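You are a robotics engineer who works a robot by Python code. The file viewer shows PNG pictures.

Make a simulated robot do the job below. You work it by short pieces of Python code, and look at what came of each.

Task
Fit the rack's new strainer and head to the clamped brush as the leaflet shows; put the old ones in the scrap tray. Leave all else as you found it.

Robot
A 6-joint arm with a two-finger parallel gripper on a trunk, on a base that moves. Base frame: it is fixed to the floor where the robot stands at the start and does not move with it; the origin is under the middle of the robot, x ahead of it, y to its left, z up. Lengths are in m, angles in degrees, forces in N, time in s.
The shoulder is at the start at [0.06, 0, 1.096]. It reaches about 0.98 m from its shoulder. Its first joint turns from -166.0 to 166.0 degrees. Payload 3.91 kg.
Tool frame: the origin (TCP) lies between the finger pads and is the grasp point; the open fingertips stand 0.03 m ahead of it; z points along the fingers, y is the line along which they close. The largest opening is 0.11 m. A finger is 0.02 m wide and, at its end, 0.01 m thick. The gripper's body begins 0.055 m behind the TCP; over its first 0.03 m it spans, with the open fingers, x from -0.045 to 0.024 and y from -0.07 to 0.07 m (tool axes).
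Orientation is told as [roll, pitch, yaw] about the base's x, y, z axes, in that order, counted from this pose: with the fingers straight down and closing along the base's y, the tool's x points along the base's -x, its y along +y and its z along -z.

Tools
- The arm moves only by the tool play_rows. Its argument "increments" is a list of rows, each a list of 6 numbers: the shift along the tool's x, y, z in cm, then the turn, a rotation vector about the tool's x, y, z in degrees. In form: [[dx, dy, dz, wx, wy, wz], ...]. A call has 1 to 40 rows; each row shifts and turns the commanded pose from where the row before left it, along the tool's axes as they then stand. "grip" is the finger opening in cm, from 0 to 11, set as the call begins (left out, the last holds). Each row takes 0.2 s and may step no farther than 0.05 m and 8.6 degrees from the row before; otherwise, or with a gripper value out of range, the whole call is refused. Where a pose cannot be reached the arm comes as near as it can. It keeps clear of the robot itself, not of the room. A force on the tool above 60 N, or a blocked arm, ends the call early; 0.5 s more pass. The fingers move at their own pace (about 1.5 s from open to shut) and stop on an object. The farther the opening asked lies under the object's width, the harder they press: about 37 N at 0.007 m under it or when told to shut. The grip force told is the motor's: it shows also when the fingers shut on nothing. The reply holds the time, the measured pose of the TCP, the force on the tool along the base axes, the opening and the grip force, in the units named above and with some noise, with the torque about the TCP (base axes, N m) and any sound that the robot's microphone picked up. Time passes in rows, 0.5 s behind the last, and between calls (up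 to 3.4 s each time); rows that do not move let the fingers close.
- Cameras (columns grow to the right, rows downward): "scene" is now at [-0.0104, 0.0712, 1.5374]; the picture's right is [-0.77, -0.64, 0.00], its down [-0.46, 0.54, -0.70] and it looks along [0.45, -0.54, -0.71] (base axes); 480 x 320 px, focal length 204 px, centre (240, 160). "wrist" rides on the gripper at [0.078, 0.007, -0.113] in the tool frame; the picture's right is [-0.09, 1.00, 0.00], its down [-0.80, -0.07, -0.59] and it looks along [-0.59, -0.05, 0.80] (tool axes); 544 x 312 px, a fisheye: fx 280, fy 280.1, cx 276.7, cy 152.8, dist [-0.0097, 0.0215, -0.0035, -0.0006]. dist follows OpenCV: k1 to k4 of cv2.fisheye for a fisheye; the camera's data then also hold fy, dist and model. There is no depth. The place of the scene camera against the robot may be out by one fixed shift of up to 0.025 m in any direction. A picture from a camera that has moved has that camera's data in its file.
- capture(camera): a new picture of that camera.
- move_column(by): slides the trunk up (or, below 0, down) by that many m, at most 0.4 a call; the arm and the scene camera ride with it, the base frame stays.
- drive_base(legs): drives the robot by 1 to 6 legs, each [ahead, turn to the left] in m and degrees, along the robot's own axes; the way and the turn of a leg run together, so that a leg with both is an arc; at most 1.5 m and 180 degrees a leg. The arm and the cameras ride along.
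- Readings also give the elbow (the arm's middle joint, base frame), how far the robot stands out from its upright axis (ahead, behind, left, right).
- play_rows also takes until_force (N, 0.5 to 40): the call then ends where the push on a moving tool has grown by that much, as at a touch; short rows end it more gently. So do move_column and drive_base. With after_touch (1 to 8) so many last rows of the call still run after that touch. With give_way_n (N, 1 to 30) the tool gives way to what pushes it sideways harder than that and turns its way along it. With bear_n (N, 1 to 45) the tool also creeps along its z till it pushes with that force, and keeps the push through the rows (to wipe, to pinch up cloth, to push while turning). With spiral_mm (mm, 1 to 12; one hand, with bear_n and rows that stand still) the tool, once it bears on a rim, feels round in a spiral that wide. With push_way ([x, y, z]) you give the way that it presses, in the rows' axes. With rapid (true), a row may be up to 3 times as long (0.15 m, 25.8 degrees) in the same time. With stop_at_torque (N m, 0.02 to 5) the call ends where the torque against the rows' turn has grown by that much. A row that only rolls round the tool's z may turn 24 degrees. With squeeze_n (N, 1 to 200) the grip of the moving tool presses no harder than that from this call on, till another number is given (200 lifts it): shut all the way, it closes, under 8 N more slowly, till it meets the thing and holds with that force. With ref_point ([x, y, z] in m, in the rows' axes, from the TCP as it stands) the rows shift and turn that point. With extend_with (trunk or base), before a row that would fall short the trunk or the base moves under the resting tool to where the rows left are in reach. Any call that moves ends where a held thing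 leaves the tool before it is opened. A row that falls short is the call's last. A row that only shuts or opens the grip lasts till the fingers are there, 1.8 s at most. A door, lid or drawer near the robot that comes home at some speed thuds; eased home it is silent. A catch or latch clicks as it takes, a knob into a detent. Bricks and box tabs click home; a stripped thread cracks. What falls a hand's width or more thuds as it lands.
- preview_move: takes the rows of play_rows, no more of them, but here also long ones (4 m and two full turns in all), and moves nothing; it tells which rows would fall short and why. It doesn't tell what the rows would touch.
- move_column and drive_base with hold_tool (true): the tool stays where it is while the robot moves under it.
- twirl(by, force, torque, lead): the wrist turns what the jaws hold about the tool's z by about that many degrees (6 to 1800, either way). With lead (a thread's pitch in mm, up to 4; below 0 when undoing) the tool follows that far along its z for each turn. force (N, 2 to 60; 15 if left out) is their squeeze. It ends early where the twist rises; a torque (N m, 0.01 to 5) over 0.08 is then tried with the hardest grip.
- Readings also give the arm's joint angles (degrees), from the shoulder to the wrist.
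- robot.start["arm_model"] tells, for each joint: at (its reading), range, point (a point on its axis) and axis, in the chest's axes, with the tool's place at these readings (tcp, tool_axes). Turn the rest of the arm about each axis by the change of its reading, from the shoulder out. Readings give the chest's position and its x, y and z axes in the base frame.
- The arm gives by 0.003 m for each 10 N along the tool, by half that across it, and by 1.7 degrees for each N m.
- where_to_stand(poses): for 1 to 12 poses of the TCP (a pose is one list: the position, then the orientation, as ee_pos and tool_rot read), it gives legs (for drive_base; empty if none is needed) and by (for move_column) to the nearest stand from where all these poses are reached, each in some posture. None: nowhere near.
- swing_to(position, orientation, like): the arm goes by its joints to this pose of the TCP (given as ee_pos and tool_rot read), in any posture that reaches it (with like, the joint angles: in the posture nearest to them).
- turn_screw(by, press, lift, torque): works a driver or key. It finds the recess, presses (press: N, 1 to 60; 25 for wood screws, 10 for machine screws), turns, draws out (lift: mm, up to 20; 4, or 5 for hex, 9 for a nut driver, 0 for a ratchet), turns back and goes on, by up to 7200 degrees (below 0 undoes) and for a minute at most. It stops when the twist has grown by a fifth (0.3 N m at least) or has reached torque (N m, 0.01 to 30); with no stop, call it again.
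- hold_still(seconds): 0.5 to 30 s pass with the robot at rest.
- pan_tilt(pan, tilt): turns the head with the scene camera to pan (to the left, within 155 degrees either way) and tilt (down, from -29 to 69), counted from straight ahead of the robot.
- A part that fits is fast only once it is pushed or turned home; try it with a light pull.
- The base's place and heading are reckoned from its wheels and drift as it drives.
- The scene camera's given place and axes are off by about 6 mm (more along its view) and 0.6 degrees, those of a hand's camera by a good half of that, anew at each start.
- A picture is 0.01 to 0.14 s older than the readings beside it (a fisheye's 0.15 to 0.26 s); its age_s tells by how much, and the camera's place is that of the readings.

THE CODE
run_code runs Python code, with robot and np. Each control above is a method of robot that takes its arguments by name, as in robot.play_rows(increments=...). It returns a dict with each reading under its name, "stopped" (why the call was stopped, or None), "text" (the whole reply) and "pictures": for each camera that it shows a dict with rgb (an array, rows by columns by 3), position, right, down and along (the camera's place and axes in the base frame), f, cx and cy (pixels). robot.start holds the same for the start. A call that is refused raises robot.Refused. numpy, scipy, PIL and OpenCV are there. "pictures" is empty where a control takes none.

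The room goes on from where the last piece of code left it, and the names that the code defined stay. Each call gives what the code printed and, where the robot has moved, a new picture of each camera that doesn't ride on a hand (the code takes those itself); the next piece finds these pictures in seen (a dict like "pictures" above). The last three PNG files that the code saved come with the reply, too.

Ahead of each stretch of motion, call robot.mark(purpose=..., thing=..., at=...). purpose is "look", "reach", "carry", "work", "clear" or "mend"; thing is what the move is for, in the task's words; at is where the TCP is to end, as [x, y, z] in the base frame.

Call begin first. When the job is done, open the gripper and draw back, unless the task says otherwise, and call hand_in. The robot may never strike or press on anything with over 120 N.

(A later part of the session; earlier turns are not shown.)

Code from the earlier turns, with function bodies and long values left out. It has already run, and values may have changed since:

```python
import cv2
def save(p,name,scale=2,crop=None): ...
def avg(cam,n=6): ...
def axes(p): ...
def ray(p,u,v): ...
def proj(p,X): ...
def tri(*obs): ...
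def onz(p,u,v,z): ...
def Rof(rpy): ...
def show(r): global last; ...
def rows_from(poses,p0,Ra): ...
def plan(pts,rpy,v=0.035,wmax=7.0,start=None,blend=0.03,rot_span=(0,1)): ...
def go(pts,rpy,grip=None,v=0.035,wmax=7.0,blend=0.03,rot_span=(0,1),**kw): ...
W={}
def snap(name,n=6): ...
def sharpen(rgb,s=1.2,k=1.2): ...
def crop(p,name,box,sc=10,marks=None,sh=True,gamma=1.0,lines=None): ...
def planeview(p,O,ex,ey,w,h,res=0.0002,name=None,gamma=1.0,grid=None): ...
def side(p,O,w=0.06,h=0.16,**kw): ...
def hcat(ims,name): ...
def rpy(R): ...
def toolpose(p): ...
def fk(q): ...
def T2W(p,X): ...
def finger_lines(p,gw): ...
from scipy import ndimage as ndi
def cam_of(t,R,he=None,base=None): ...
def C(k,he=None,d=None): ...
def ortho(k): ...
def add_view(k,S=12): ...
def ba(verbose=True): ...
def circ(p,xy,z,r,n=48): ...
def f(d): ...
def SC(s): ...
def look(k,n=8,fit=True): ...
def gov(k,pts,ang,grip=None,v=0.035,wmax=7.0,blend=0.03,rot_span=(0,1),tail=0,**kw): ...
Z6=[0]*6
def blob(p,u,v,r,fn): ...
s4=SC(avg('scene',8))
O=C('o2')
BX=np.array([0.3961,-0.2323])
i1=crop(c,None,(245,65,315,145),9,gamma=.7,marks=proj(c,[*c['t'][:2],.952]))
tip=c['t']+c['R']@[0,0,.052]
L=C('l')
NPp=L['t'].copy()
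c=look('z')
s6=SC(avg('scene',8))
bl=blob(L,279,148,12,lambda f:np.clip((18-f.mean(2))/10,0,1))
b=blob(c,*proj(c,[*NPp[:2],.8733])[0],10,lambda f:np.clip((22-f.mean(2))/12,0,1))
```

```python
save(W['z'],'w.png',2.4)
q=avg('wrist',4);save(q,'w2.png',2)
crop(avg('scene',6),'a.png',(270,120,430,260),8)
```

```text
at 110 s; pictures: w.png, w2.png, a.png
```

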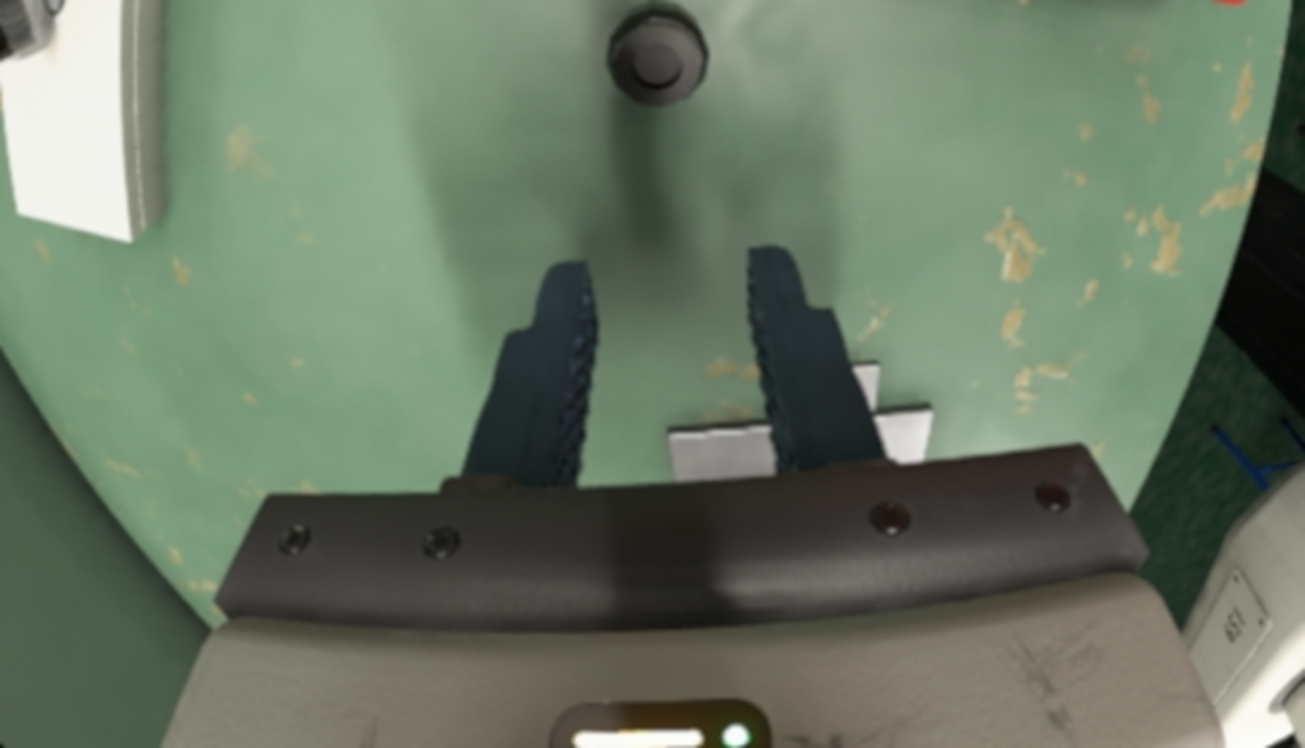

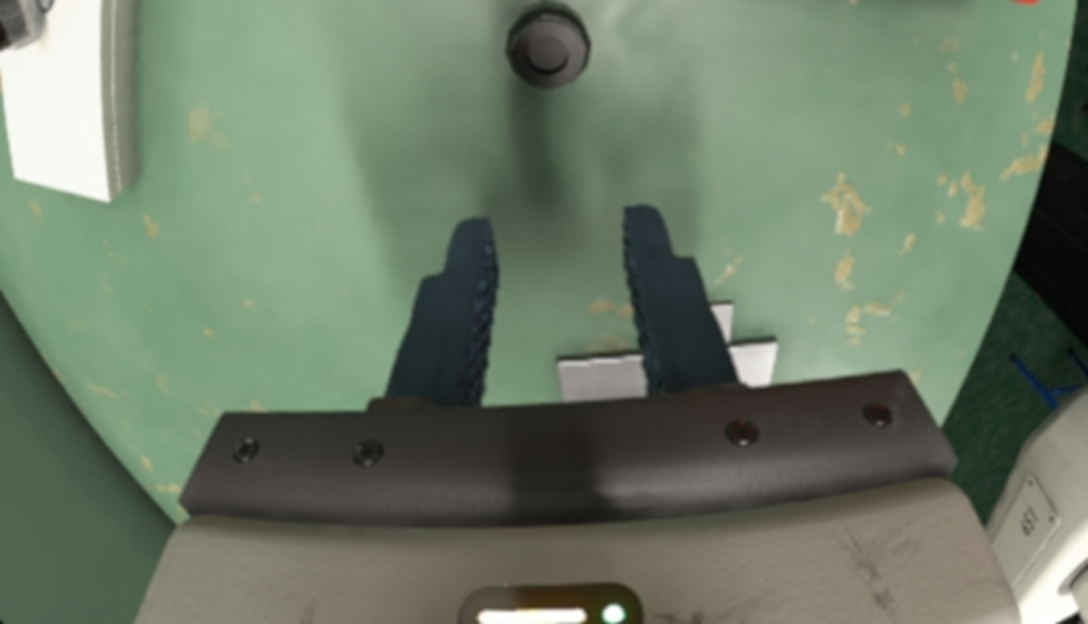

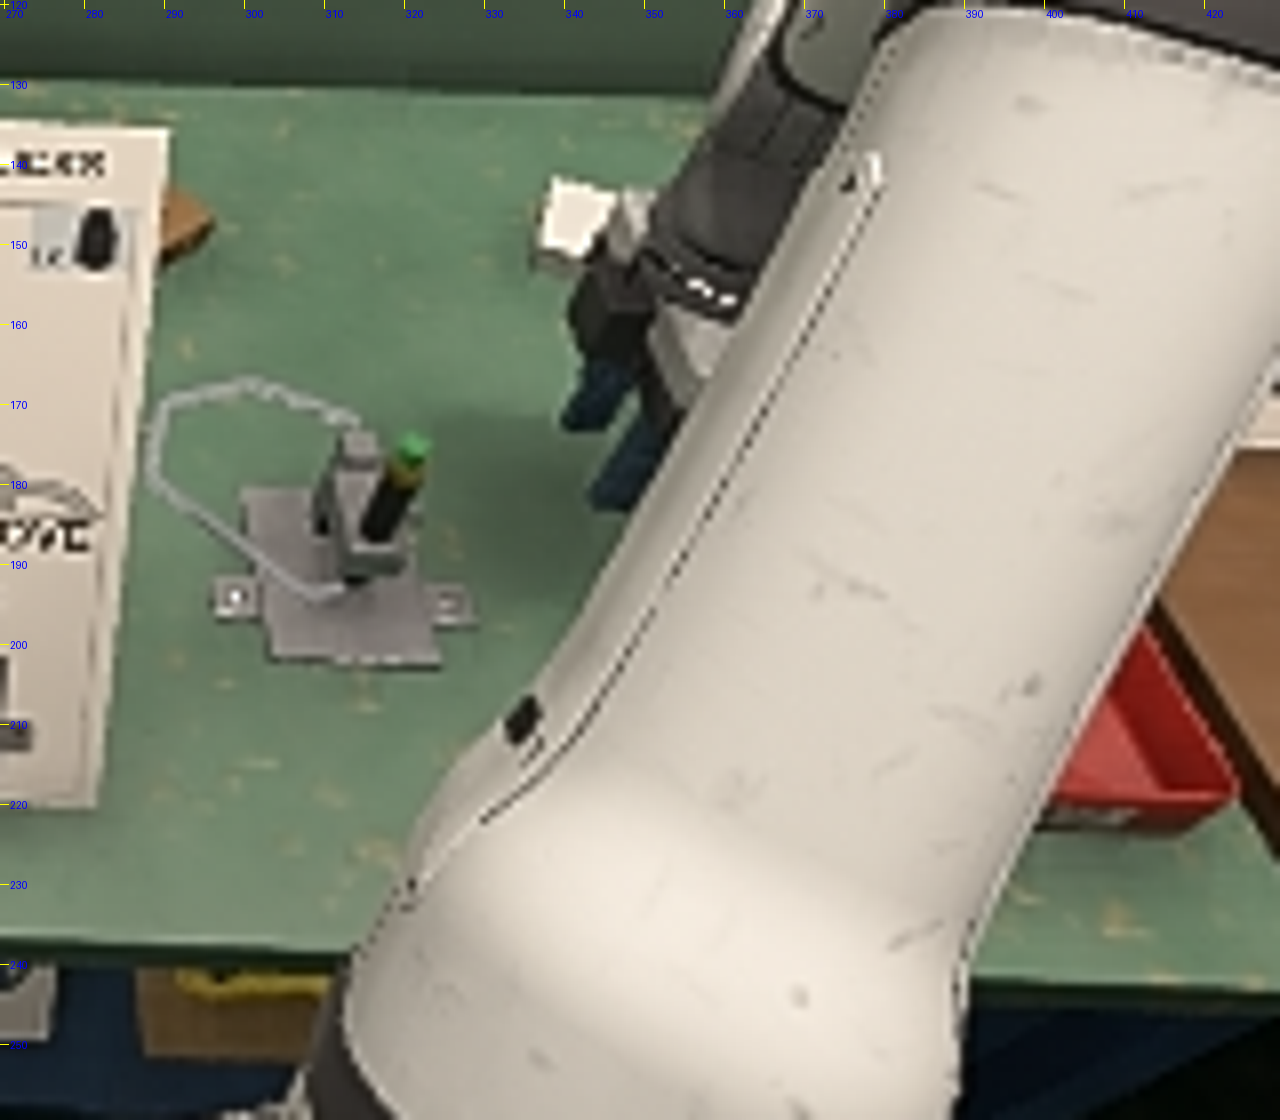

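```python
c=C('z')
X=onz(c,273.7,26,.8733);print(X)
m3=[(0.840,.0115),(0.863,.0115),(.8733,.0085),(.8733,.0047)]
hcat([crop(c,None,(245,0,305,55),12,gamma=.6),crop(c,None,(245,0,305,55),12,gamma=.6,lines=[circ(c,X[:2],*x) for x in m3])],'a.png')
hcat([planeview(C(k),[0.43,-0.42,.84],[0,-1,0],[1,0,0],.36,.5,res=.0007) for k in ('l','z')],'t.png')
```

```text
[ 0.4044 -0.4148  0.8733]
at 110 s; pictures: a.png, t.png
```

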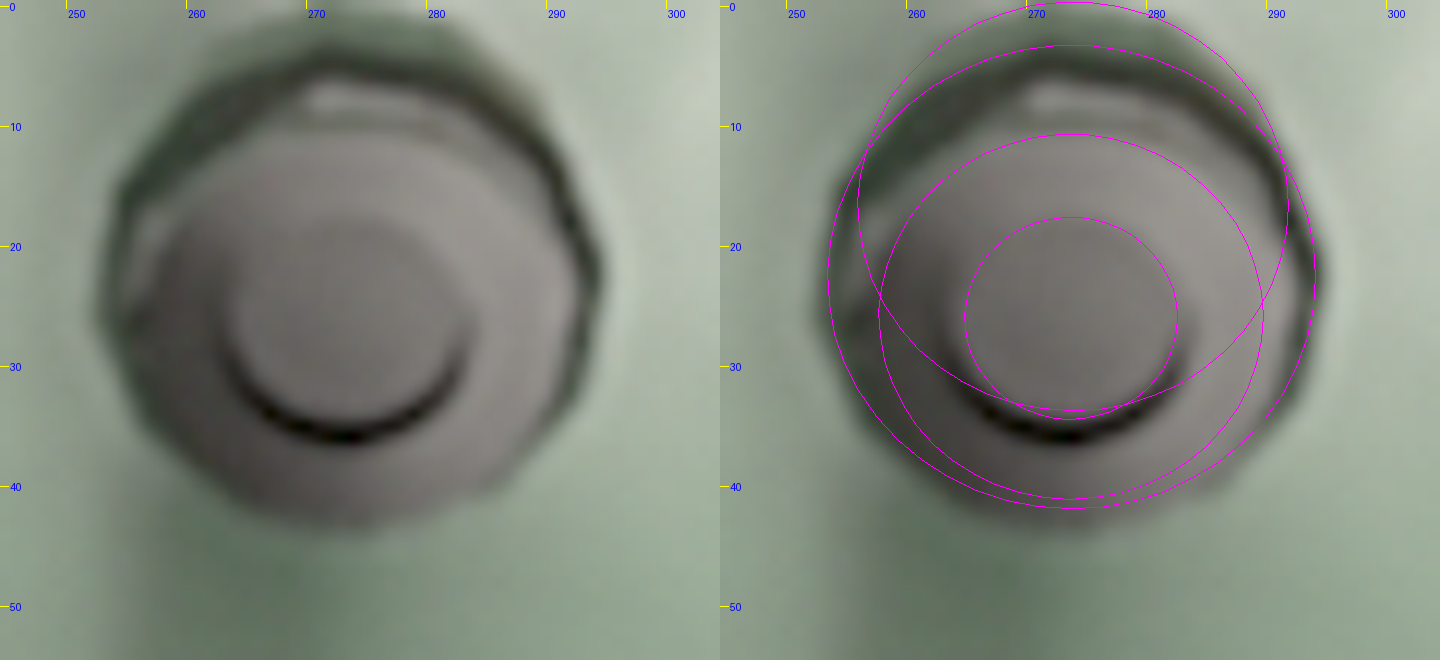

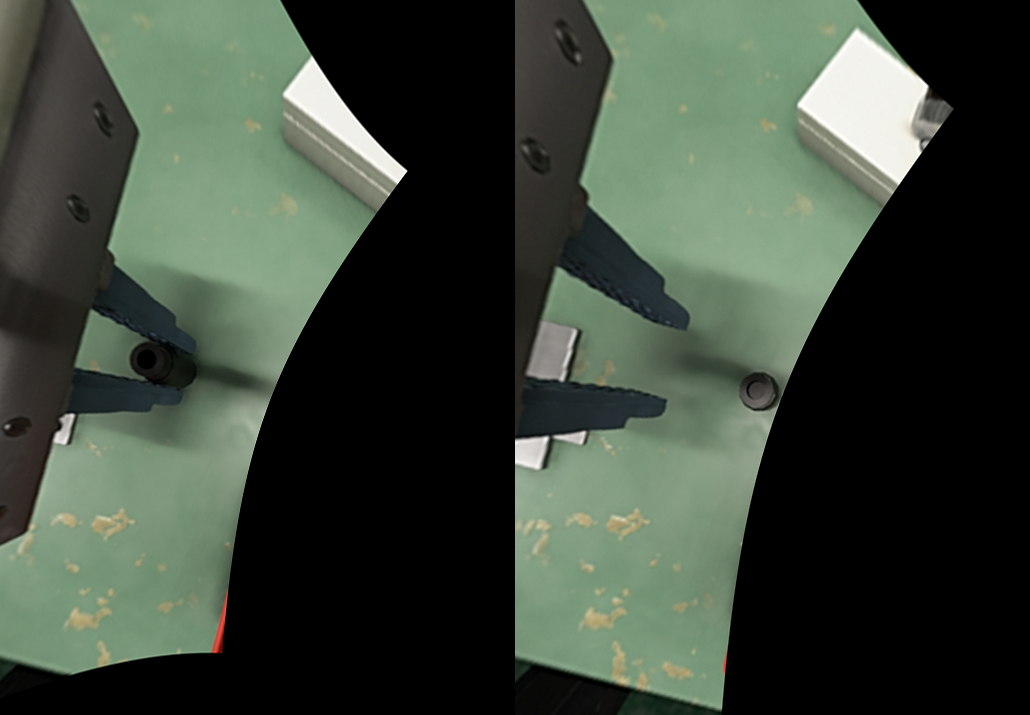

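```python
X=onz(C('z'),273.3,27.3,.8733);print(X)
robot.mark(purpose='reach',thing='nose',at=[X[0],X[1],0.8747])
gov('z',[(*X[:2],0.916),(*X[:2],0.903)],[0,0,74.5],grip=3.4,v=.025,blend=.012,tail=2)
c=look('A');b=blob(c,*proj(c,X)[0],10,lambda f:np.clip((22-f.mean(2))/12,0,1));print(b,onz(c,*b[:2],.8733),tri((C('z'),273.3,27.3),(c,*b[:2])))
crop(c,'a.png',(200,40,400,170),6,gamma=.6,marks=[b[:2],proj(c,[*c['t'][:2],.8733])[0]])
```

```text
[ 0.4049 -0.4142  0.8733]
{'t': 111.9, 'ee_pos': [0.405, -0.4138, 0.9026], 'tool_rot': [-0.2, 0.1, 74.3], 'wrist_force': [-0.9, 0.1, -0.2], 'torque': [-0.01, -0.03, -0.01], 'gripper_width': 0.0357, 'grip_force': 0.0, 'stopped': None}
    mean force: [-0.1, -0.1, -0.51]
    joint angles: [50.2, 39.6, 0.0, 103.2, 0.1, 36.9, -124.6]
    joints allow a turn about the tool's z of: [290.0, -40.0]
A matched 31 new 0
he mm [ 0.81 -1.07  2.85] +- [0.27 0.17 1.69] deg [ 0.03  0.17 -0.04] zt 0.8399 +- 0.0017 fg [0.0288 0.0094 0.0009] rms 0.62 170
   A [ 0.4049 -0.4136  0.9031] [ 0.1 -0.2  0.4] [ 0.    0.02 -0.  ]
tool [ 0.4049 -0.4136  0.9031] [-2.200e-01  6.000e-02  7.431e+01]
(np.float64(278.9634703196347), np.float64(118.16335616438359), np.float64(8.800875276815127)) [ 0.4046 -0.4145  0.8733] (array([ 0.4048, -0.4141,  0.8724]), [0.0001, 0.0001])
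at 112 s; pictures: scene, a.png
```

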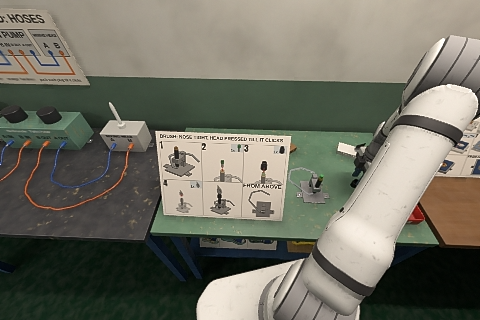

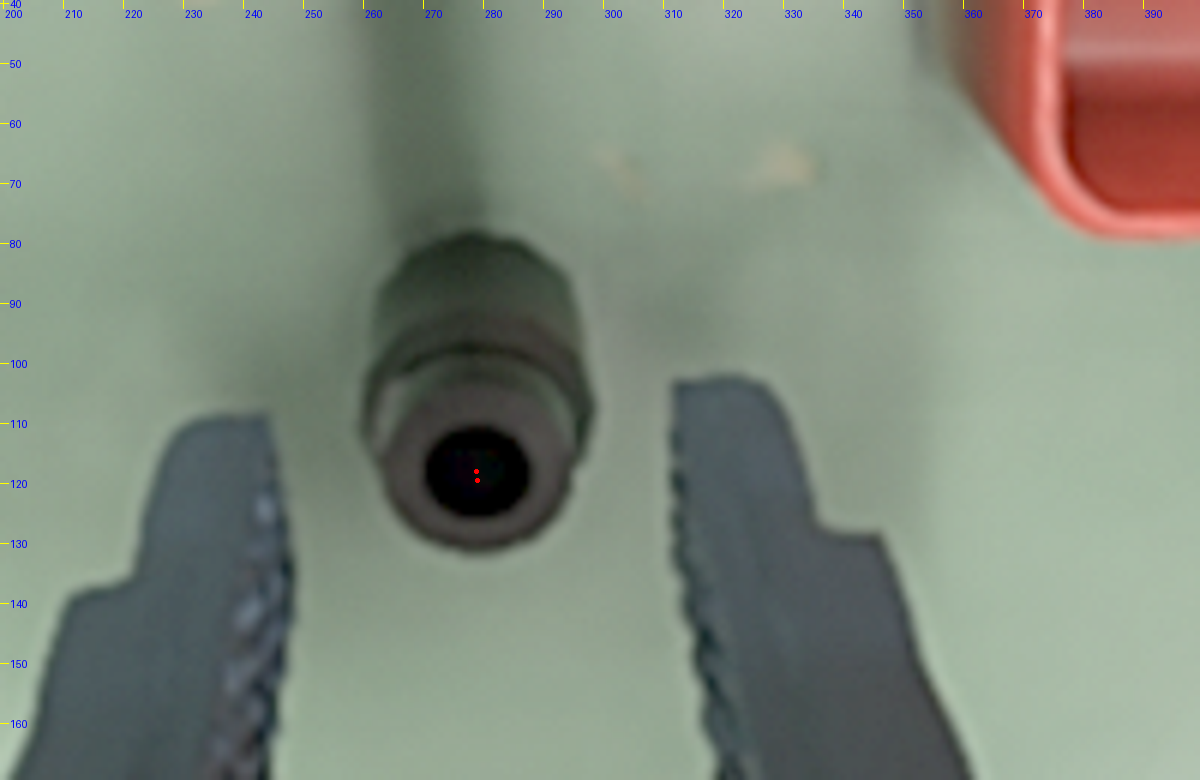

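```python
N2=np.array([0.4047,-0.4143])
gov('A',[*N2,0.8745],[0,0,74.5],v=.015,tail=1)
show(robot.play_rows(increments=[Z6],grip=0,squeeze_n=25))
c=look('B');b=blob(c,279,148,12,lambda f:np.clip((18-f.mean(2))/10,0,1));print(b,bl)
hcat([crop(q,None,(235,85,325,175),8,gamma=.6) for q in (C('l'),c)],'a.png')
```

```text
{'t': 112.9, 'ee_pos': [0.4069, -0.4147, 0.8729], 'tool_rot': [0.2, 0.0, 74.3], 'wrist_force': [0.1, -0.1, 0.4], 'torque': [0.04, 0.02, -0.01], 'gripper_width': 0.0357, 'grip_force': 0.0, 'stopped': None}
    joint angles: [50.1, 43.0, 0.0, 102.6, -0.4, 34.6, -124.1]
    joints allow a turn about the tool's z of: [290.0, -40.0]
{'t': 114.1, 'ee_pos': [0.4069, -0.4145, 0.8734], 'tool_rot': [0.2, 0.0, 74.3], 'wrist_force': [-0.4, 0.4, 0.9], 'torque': [-0.03, 0.03, 0.03], 'gripper_width': 0.0241, 'grip_force': 21.3, 'stopped': None}
    mean force: [-0.05, 0.13, -0.06]
    joint angles: [50.1, 42.9, 0.0, 102.7, -0.5, 34.6, -124.0]
    joints allow a turn about the tool's z of: [290.0, -40.0]
B matched 28 new 2
he mm [ 0.8  -1.07  2.93] +- [0.27 0.16 1.69] deg [ 0.03  0.16 -0.05] zt 0.8398 +- 0.0017 fg [0.0289 0.0094 0.0009] rms 0.63 172
   B [ 0.4052 -0.4148  0.874 ] [-1.5 -0.4  0.2] [ 0.02  0.04 -0.02]
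tool [ 0.4052 -0.4148  0.874 ] [ 0.34 -0.   74.3 ]
(np.float64(279.1887305558577), np.float64(149.02001522897856), np.float64(9.876272548702417)) (np.float64(279.36354765260756), np.float64(148.40485742166322), np.float64(9.892374302584628))
at 114 s; pictures: scene, a.png
```

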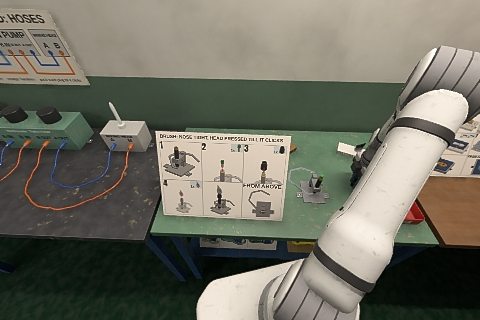

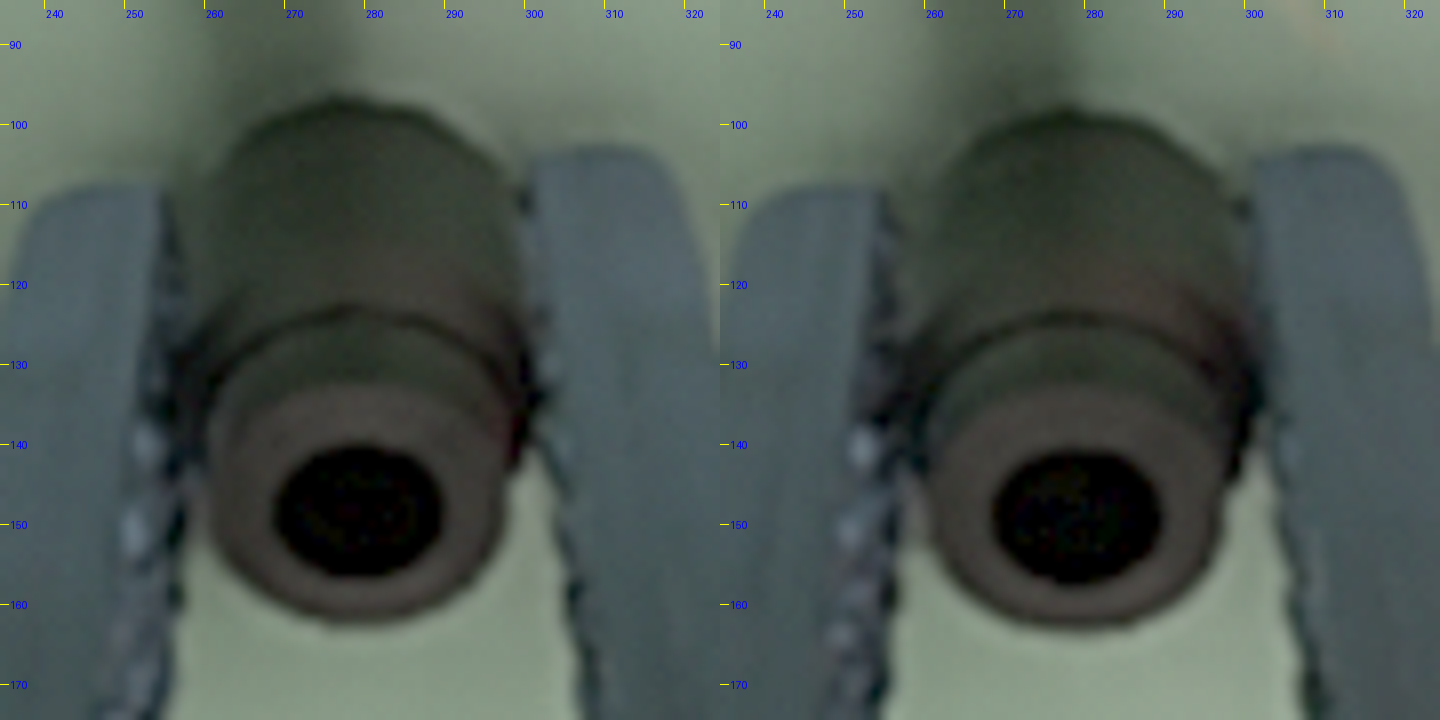

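```python
robot.mark(purpose='carry',thing='nose',at=[*BX,0.983])
gov('B',[(*N2,1.03),(*BX,1.045),(*BX,1.018)],[0,0,115],v=.04,blend=.06,rot_span=(.15,.9),tail=2)
c=look('D')
hcat([crop(q,None,(240,50,320,170),8,gamma=.6,lines=[circ(q,BX,.898,.0075)],marks=proj(q,[[*q['t'][:2],z] for z in (.9,.952)])) for q in (C('k'),c)],'a.png')
side(SC(avg('scene')),[*BX,0.97],gamma=.6,res=.0002,h=.16,w=.1,name='b.png')
```

```text
{'t': 117.2, 'ee_pos': [0.3959, -0.2318, 1.0178], 'tool_rot': [-0.2, 0.4, 115.3], 'wrist_force': [-0.4, 0.3, 0.2], 'torque': [-0.01, 0.0, 0.0], 'gripper_width': 0.0241, 'grip_force': 21.0, 'stopped': None}
    mean force: [0.32, -0.42, -0.26]
    joint angles: [34.6, 13.8, 0.0, 124.6, 0.0, 41.2, -149.9]
    joints allow a turn about the tool's z of: [320.0, -20.0]
D matched 63 new 1
he mm [ 0.79 -1.07  2.95] +- [0.26 0.16 1.69] deg [ 0.03  0.17 -0.05] zt 0.8398 +- 0.0017 fg [0.0289 0.0094 0.0009] rms 0.65 175
   D [ 0.3953 -0.2319  1.0184] [ 0.1 -0.2  0.2] [-0.01 -0.02 -0.04]
tool [ 0.3953 -0.2319  1.0184] [ -0.2    0.33 115.26]
at 117 s; pictures: scene, a.png, b.png
```

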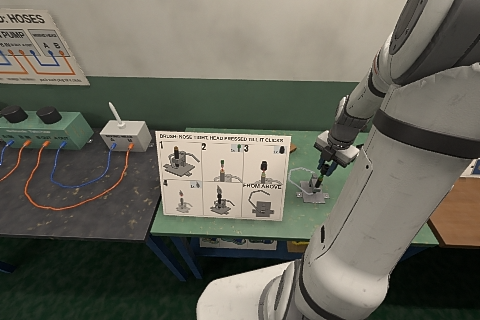

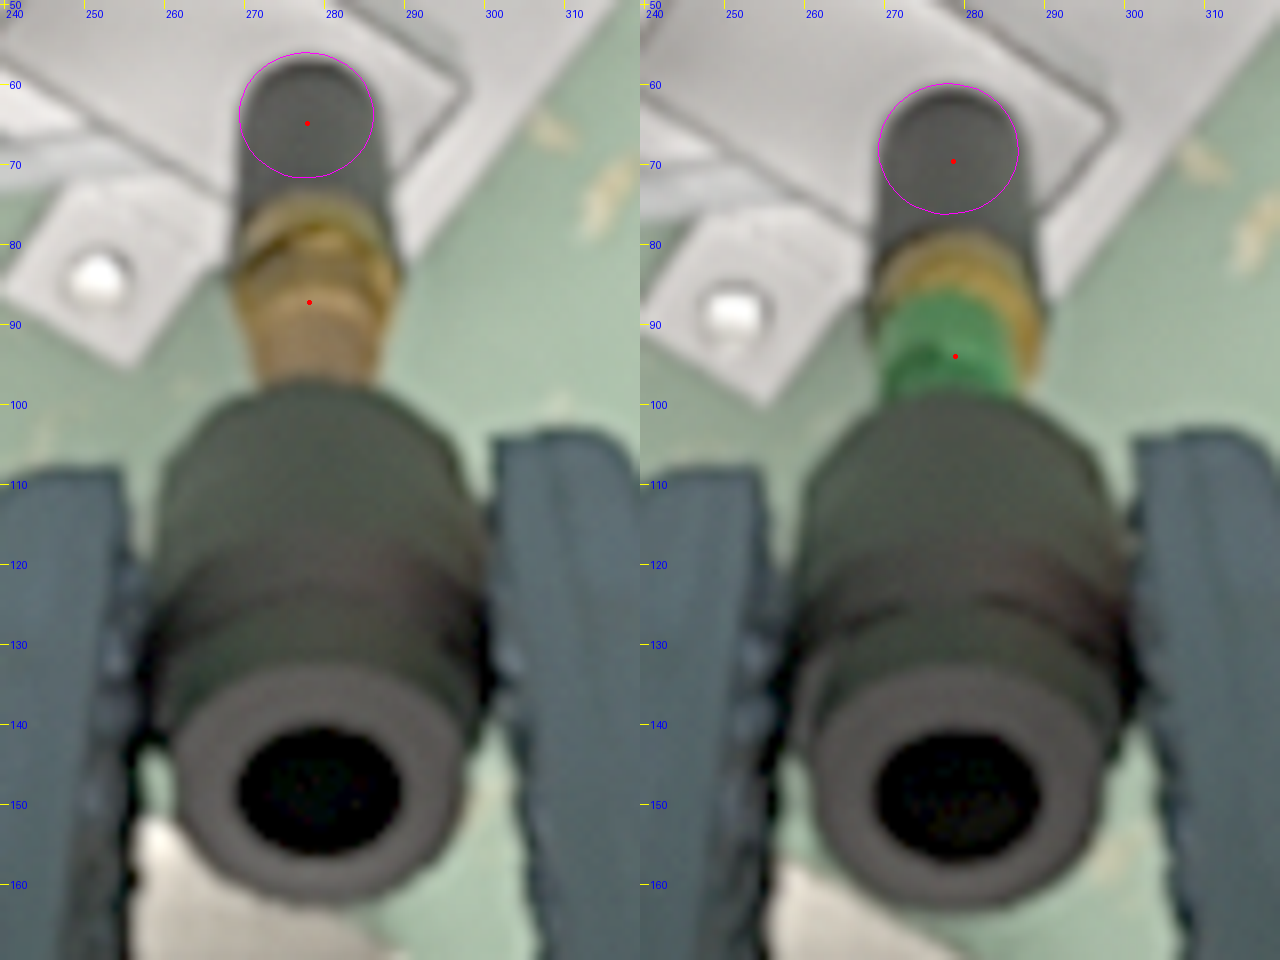

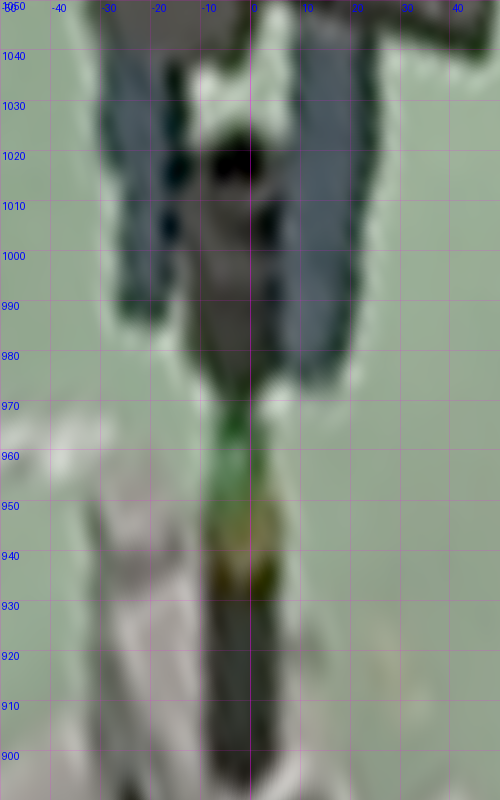

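```python
gov('D',[*BX,1.002],[0,0,115],v=.01,tail=1)
c=look('E');tip=c['t']+c['R']@[0,0,.034];print('tip',tip,tip[:2]-BX)
if np.linalg.norm(tip[:2]-BX)<.001:
    show(robot.play_rows(increments=[[0,0,.25,0,0,0]]*11,until_force=4))
    c=look('F')
hcat([crop(q,None,(240,60,320,170),8,gamma=.6,lines=[circ(q,BX,.898,.0075)],marks=proj(q,[[*q['t'][:2],z] for z in (.9,.952)])) for q in (C('j'),c)],'a.png')
```

```text
{'t': 118.3, 'ee_pos': [0.3951, -0.2299, 1.0013], 'tool_rot': [0.3, 0.0, 114.6], 'wrist_force': [0.0, 0.1, -0.5], 'torque': [-0.01, -0.05, -0.02], 'gripper_width': 0.0241, 'grip_force': 20.4, 'stopped': None}
    joint angles: [34.4, 15.9, 0.0, 125.0, -0.3, 39.2, -148.9]
    joints allow a turn about the tool's z of: [320.0, -20.0]
E matched 60 new 0
he mm [ 0.91 -1.05  2.83] +- [0.25 0.16 1.69] deg [ 0.02  0.17 -0.05] zt 0.8399 +- 0.0017 fg [0.029  0.0094 0.001 ] rms 0.66 176
   E [ 0.3963 -0.2316  1.0016] [ 0.8 -1.1 -0. ] [-0.06  0.    0.04]
tool [ 0.3963 -0.2316  1.0016] [2.800e-01 1.000e-02 1.147e+02]
tip [ 0.39620252 -0.23171158  0.96760982] [0.00010252 0.00058842]
{'t': 120.3, 'ee_pos': [0.3967, -0.2318, 0.9874], 'tool_rot': [0.2, 0.0, 114.6], 'wrist_force': [-0.2, -0.3, 0.8], 'torque': [0.03, -0.02, 0.03], 'gripper_width': 0.024, 'grip_force': 21.6, 'stopped': "stopped in row 8: the force on the tool changed by as much as was asked; the commanded pose now lies on the row's line, as far along as the tool got"}
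    joint angles: [34.5, 17.5, 0.0, 125.8, -0.3, 36.9, -149.0]
    joints allow a turn about the tool's z of: [320.0, -20.0]
    stopped in row 8: the force on the tool changed by as much as was asked; the commanded pose now lies on the row's line, as far along as the tool got
F matched 59 new 1
he mm [ 0.86 -1.06  2.89] +- [0.25 0.16 1.69] deg [ 0.03  0.17 -0.05] zt 0.8398 +- 0.0017 fg [0.0289 0.0094 0.0009] rms 0.67 176
   F [ 0.3955 -0.2317  0.9869] [-0.5  0.2 -0.2] [ 0.02 -0.03  0.04]
tool [ 0.3955 -0.2317  0.9869] [ 2.2000e-01 -2.0000e-02  1.1472e+02]
at 120 s; pictures: scene, a.png
```

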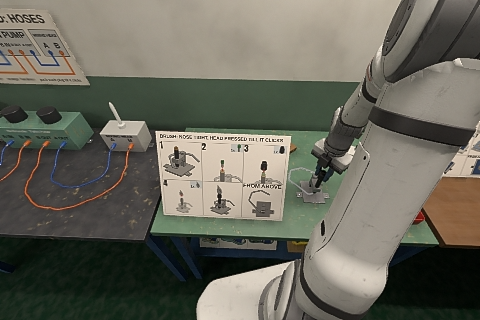

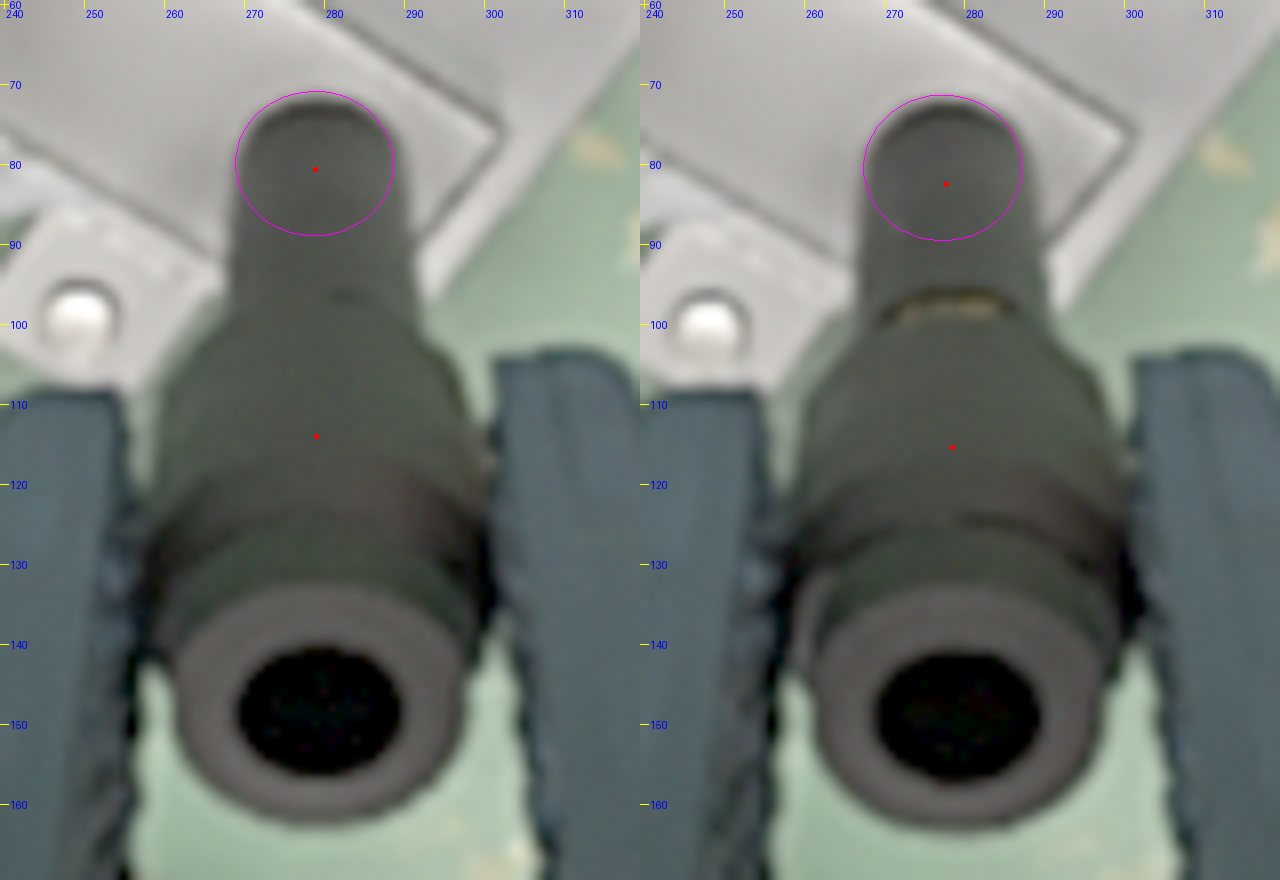

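```python
show(robot.play_rows(increments=[[.11,-.04,-.04,0,0,0],Z6]+[[0,0,.15,0,0,0]]*9,until_force=4))
c=look('G')
hcat([crop(q,None,(240,60,320,170),8,gamma=.6,lines=[circ(q,BX,.898,.0075)],marks=proj(q,[[*q['t'][:2],z] for z in (.9,.952)])) for q in (C('j'),c)],'a.png')
```

```text
{'t': 122.2, 'ee_pos': [0.3963, -0.2316, 0.9819], 'tool_rot': [0.2, -0.1, 114.7], 'wrist_force': [-0.8, -0.6, 1.1], 'torque': [-0.02, -0.01, 0.0], 'gripper_width': 0.024, 'grip_force': 21.8, 'stopped': "stopped in row 7: the force on the tool changed by as much as was asked; the commanded pose now lies on the row's line, as far along as the tool got"}
    joint angles: [34.6, 18.2, 0.0, 125.8, -0.3, 36.2, -149.2]
    joints allow a turn about the tool's z of: [320.0, -20.0]
    stopped in row 7: the force on the tool changed by as much as was asked; the commanded pose now lies on the row's line, as far along as the tool got
G matched 59 new 0
he mm [ 0.86 -1.05  2.88] +- [0.24 0.16 1.69] deg [ 0.03  0.17 -0.06] zt 0.8398 +- 0.0017 fg [0.029  0.0094 0.0009] rms 0.67 177
   G [ 0.3959 -0.233   0.982 ] [-0.  -0.4 -0.4] [-0.01 -0.03 -0.  ]
tool [ 0.3959 -0.233   0.982 ] [ 2.0000e-01 -2.0000e-02  1.1475e+02]
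at 122 s; pictures: scene, a.png
```

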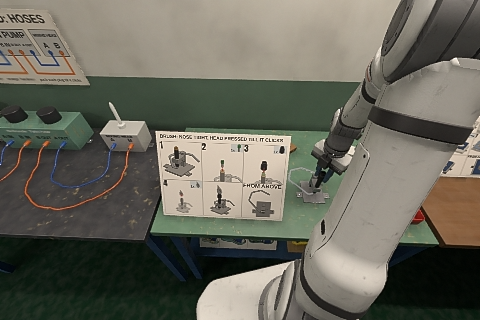

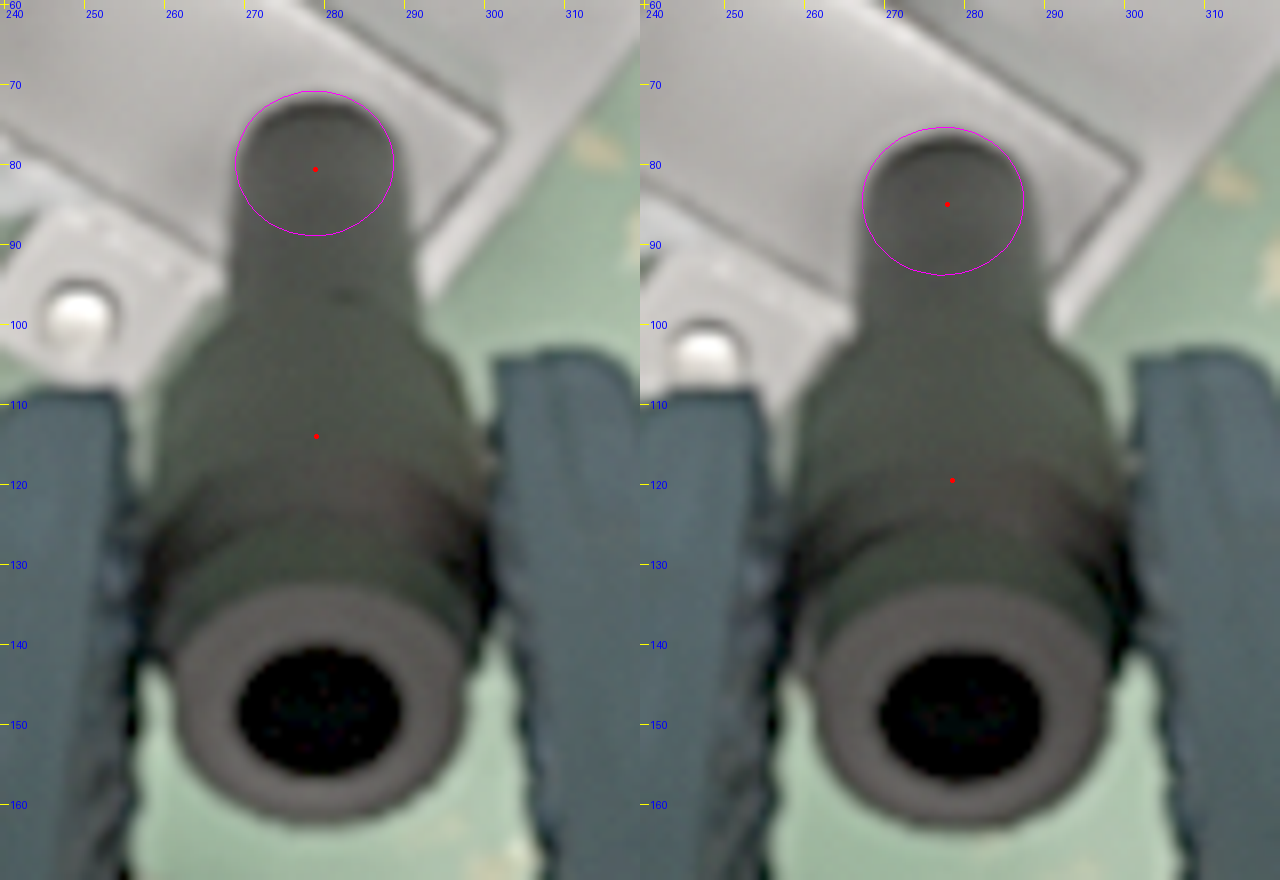

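```python
robot.mark(purpose='work',thing='nose',at=[*BX,0.9775])
r=show(robot.twirl(by=1440,force=22,torque=0.3,lead=1.5))
c=look('H');b=blob(c,279,148,12,lambda f:np.clip((24-f.mean(2))/14,0,1));print(b,[onz(c,*b[:2],z) for z in (.975,.9763,.978)])
m=[(0.898,.0075),(.9763,.0085),(.9763,.0047)]
hcat([crop(q,None,(235,60,325,180),8,gamma=.6,lines=[circ(q,BX,*x) for x in m]) for q in (C('i'),c)],'a.png')
```

```text
{'t': 170.8, 'ee_pos': [0.3959, -0.2319, 0.9769], 'tool_rot': [0.0, 1.1, -37.6], 'wrist_force': [-0.4, -0.6, -0.2], 'torque': [0.0, 0.01, -0.01], 'gripper_width': 0.0381, 'grip_force': 0.2, 'stopped': 'the twist at the wrist rose to the torque asked for'}
    mean force: [0.13, 0.04, 0.08]
    joint angles: [34.8, 19.2, 0.0, 125.3, 0.1, 36.7, 2.8]
    fingers rolled: 1106.0
    strokes: 9
    stopped: the twist at the wrist rose to the torque asked for
H matched 60 new 0
he mm [ 0.83 -1.05  2.89] +- [0.22 0.15 1.69] deg [ 0.02  0.16 -0.06] zt 0.8398 +- 0.0017 fg [0.0289 0.0094 0.0009] rms 0.68 178
   H [ 0.3958 -0.2327  0.9772] [ 0.3 -0.3  0.3] [ 0.08 -0.03 -0.13]
tool [ 0.3958 -0.2327  0.9772] [  0.07   1.15 -37.77]
(np.float64(279.70696525342686), np.float64(148.87966209754546), np.float64(9.751864842214252)) [array([ 0.3967, -0.2331,  0.975 ]), array([ 0.396 , -0.2325,  0.9763]), array([ 0.3951, -0.2317,  0.978 ])]
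at 171 s; pictures: scene, a.png
```

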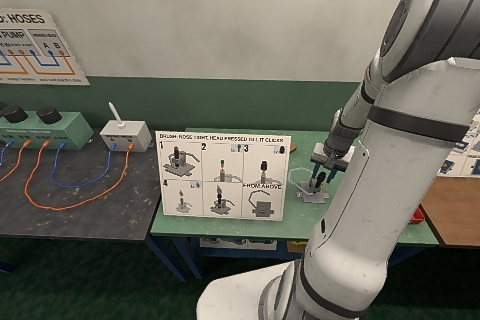

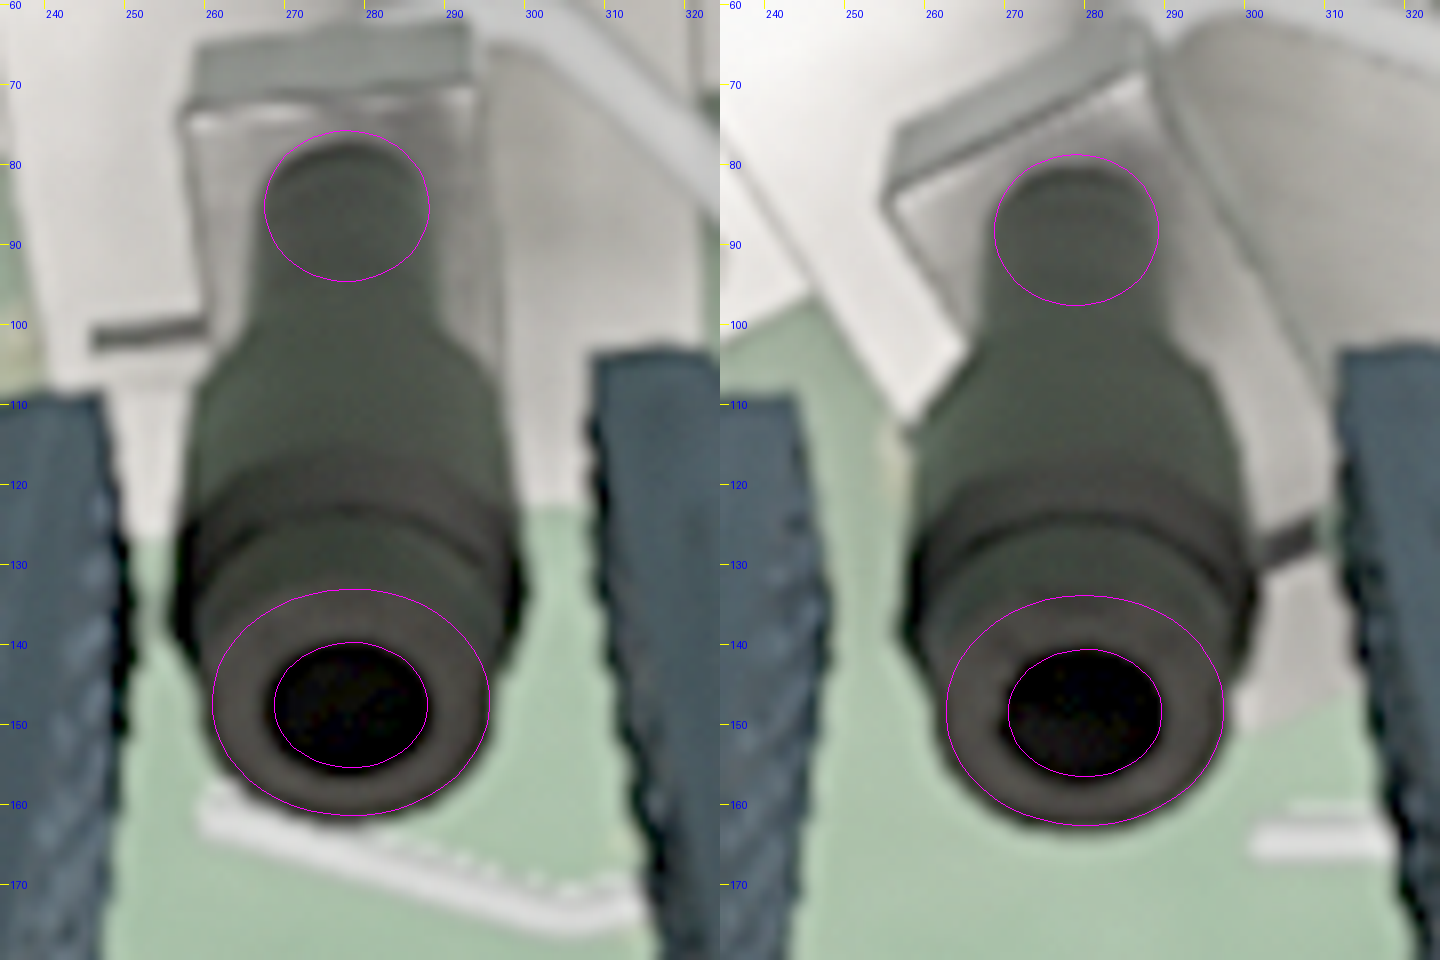

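```python
def hole_z(k,r):
    c=C(k);u,v=proj(c,[*BX,.9763])[0];f=c['rgb'].astype(float).mean(2)
    pts=[]
    for a in np.linspace(0,2*np.pi,36,endpoint=False):
        rr=np.linspace(r*.5,r*1.45,60);pr=ndi.map_coordinates(f,[v+rr*np.sin(a)*.85,u+rr*np.cos(a)],order=3)
        lo=pr[:12].mean();hi=pr[-8:].mean();i=np.argmax(pr>(lo+hi)/2);pts.append([u+rr[i]*np.cos(a),v+rr[i]*np.sin(a)*.85])
    (uu,vv),ax,_=cv2.fitEllipse(np.array(pts,np.float32))
    o,d=ray(c,uu,vv);t=((BX-o[:2])@d[:2])/(d[:2]@d[:2]);X=o+t*d
    print(k,round(uu,2),round(vv,2),np.round(ax,1),X.round(5),rpy(c['R']).round(1))
for k,r in (('e',6.8),('h',7.2),('i',10.5),('H',10.5)):hole_z(k,r)
hcat([planeview(C(k),[*BX,.9655],[0,-1,0],[1,0,0],.036,.036,res=.00007,gamma=.5) for k in ('h','i','H')],'a.png')
```

```text
e 279.68 87.23 [13.8 14.3] [ 0.39564 -0.23215  0.97588] [ 0.2 -0.1 74.4]
h 278.99 98.07 [14.2 16.4] [ 0.39605 -0.23243  0.97627] [  0.3   0.5 -15.8]
i 277.94 148.16 [17.6 22. ] [ 0.39603 -0.2325   0.9766 ] [ -0.   -0.2 -15.3]
H 279.65 149.06 [17.9 21.5] [ 0.39594 -0.23248  0.97652] [  0.1   1.1 -37.8]
at 171 s; pictures: a.png
```

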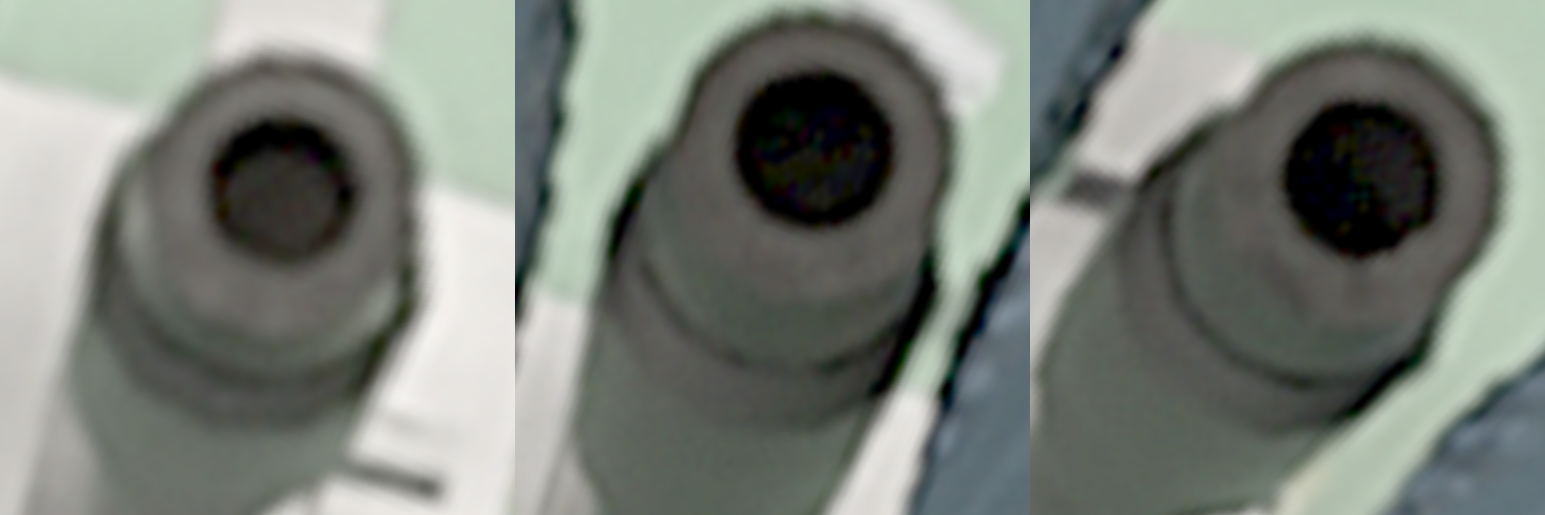

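```python
NH=np.array([0.5572,-0.5202])
c=C('H');rows=plan([(*BX,1.04),(0.53,-0.48,1.02),(*NH,0.965)],[0,0,-128.5],.04,8,start=dict(ee_pos=c['t'],tool_rot=rpy(c['R'])),blend=.04,rot_span=(.15,1))
print(len(rows),robot.preview_move(increments=rows)['text'])
robot.mark(purpose='reach',thing='new head',at=[*NH,0.896])
show(robot.play_rows(increments=rows+[Z6]*2,grip=3.0,squeeze_n=200))
c=look('I');save(c,'w.png',2)
crop(c,'a.png',(235,40,325,140),9,gamma=.8,marks=proj(c,[[*NH,z] for z in (.86,.87,.88,.89,.9)]))
hcat([side(q,[*NH,0.89],gamma=.8,res=.0001,h=.08,w=.045,grid=.005) for q in (C('g'),C('r'),c)],'b.png')
```

```text
21 every row is in reach
{'t': 175.5, 'ee_pos': [0.5584, -0.521, 0.9646], 'tool_rot': [-0.1, -0.1, -128.5], 'wrist_force': [0.5, -0.4, 0.3], 'torque': [0.03, 0.0, 0.0], 'gripper_width': 0.0304, 'grip_force': 0.1, 'stopped': None}
    mean force: [0.33, -0.1, 0.04]
    joint angles: [46.3, 59.0, 0.0, 52.3, 0.0, 68.8, 82.2]
    joints allow a turn about the tool's z of: [90.0, -250.0]
I matched 45 new 2
he mm [ 1.03 -1.03  2.63] +- [0.19 0.14 1.68] deg [ 0.01  0.16 -0.03] zt 0.84 +- 0.0017 fg [0.0289 0.0094 0.001 ] rms 0.67 180
   I [ 0.5581 -0.5203  0.9655] [0.3 0.8 0.9] [0.04 0.   0.04]
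tool [ 0.5581 -0.5203  0.9655] [-1.1000e-01 -2.0000e-02 -1.2847e+02]
at 176 s; pictures: scene, w.png, a.png, b.png
```

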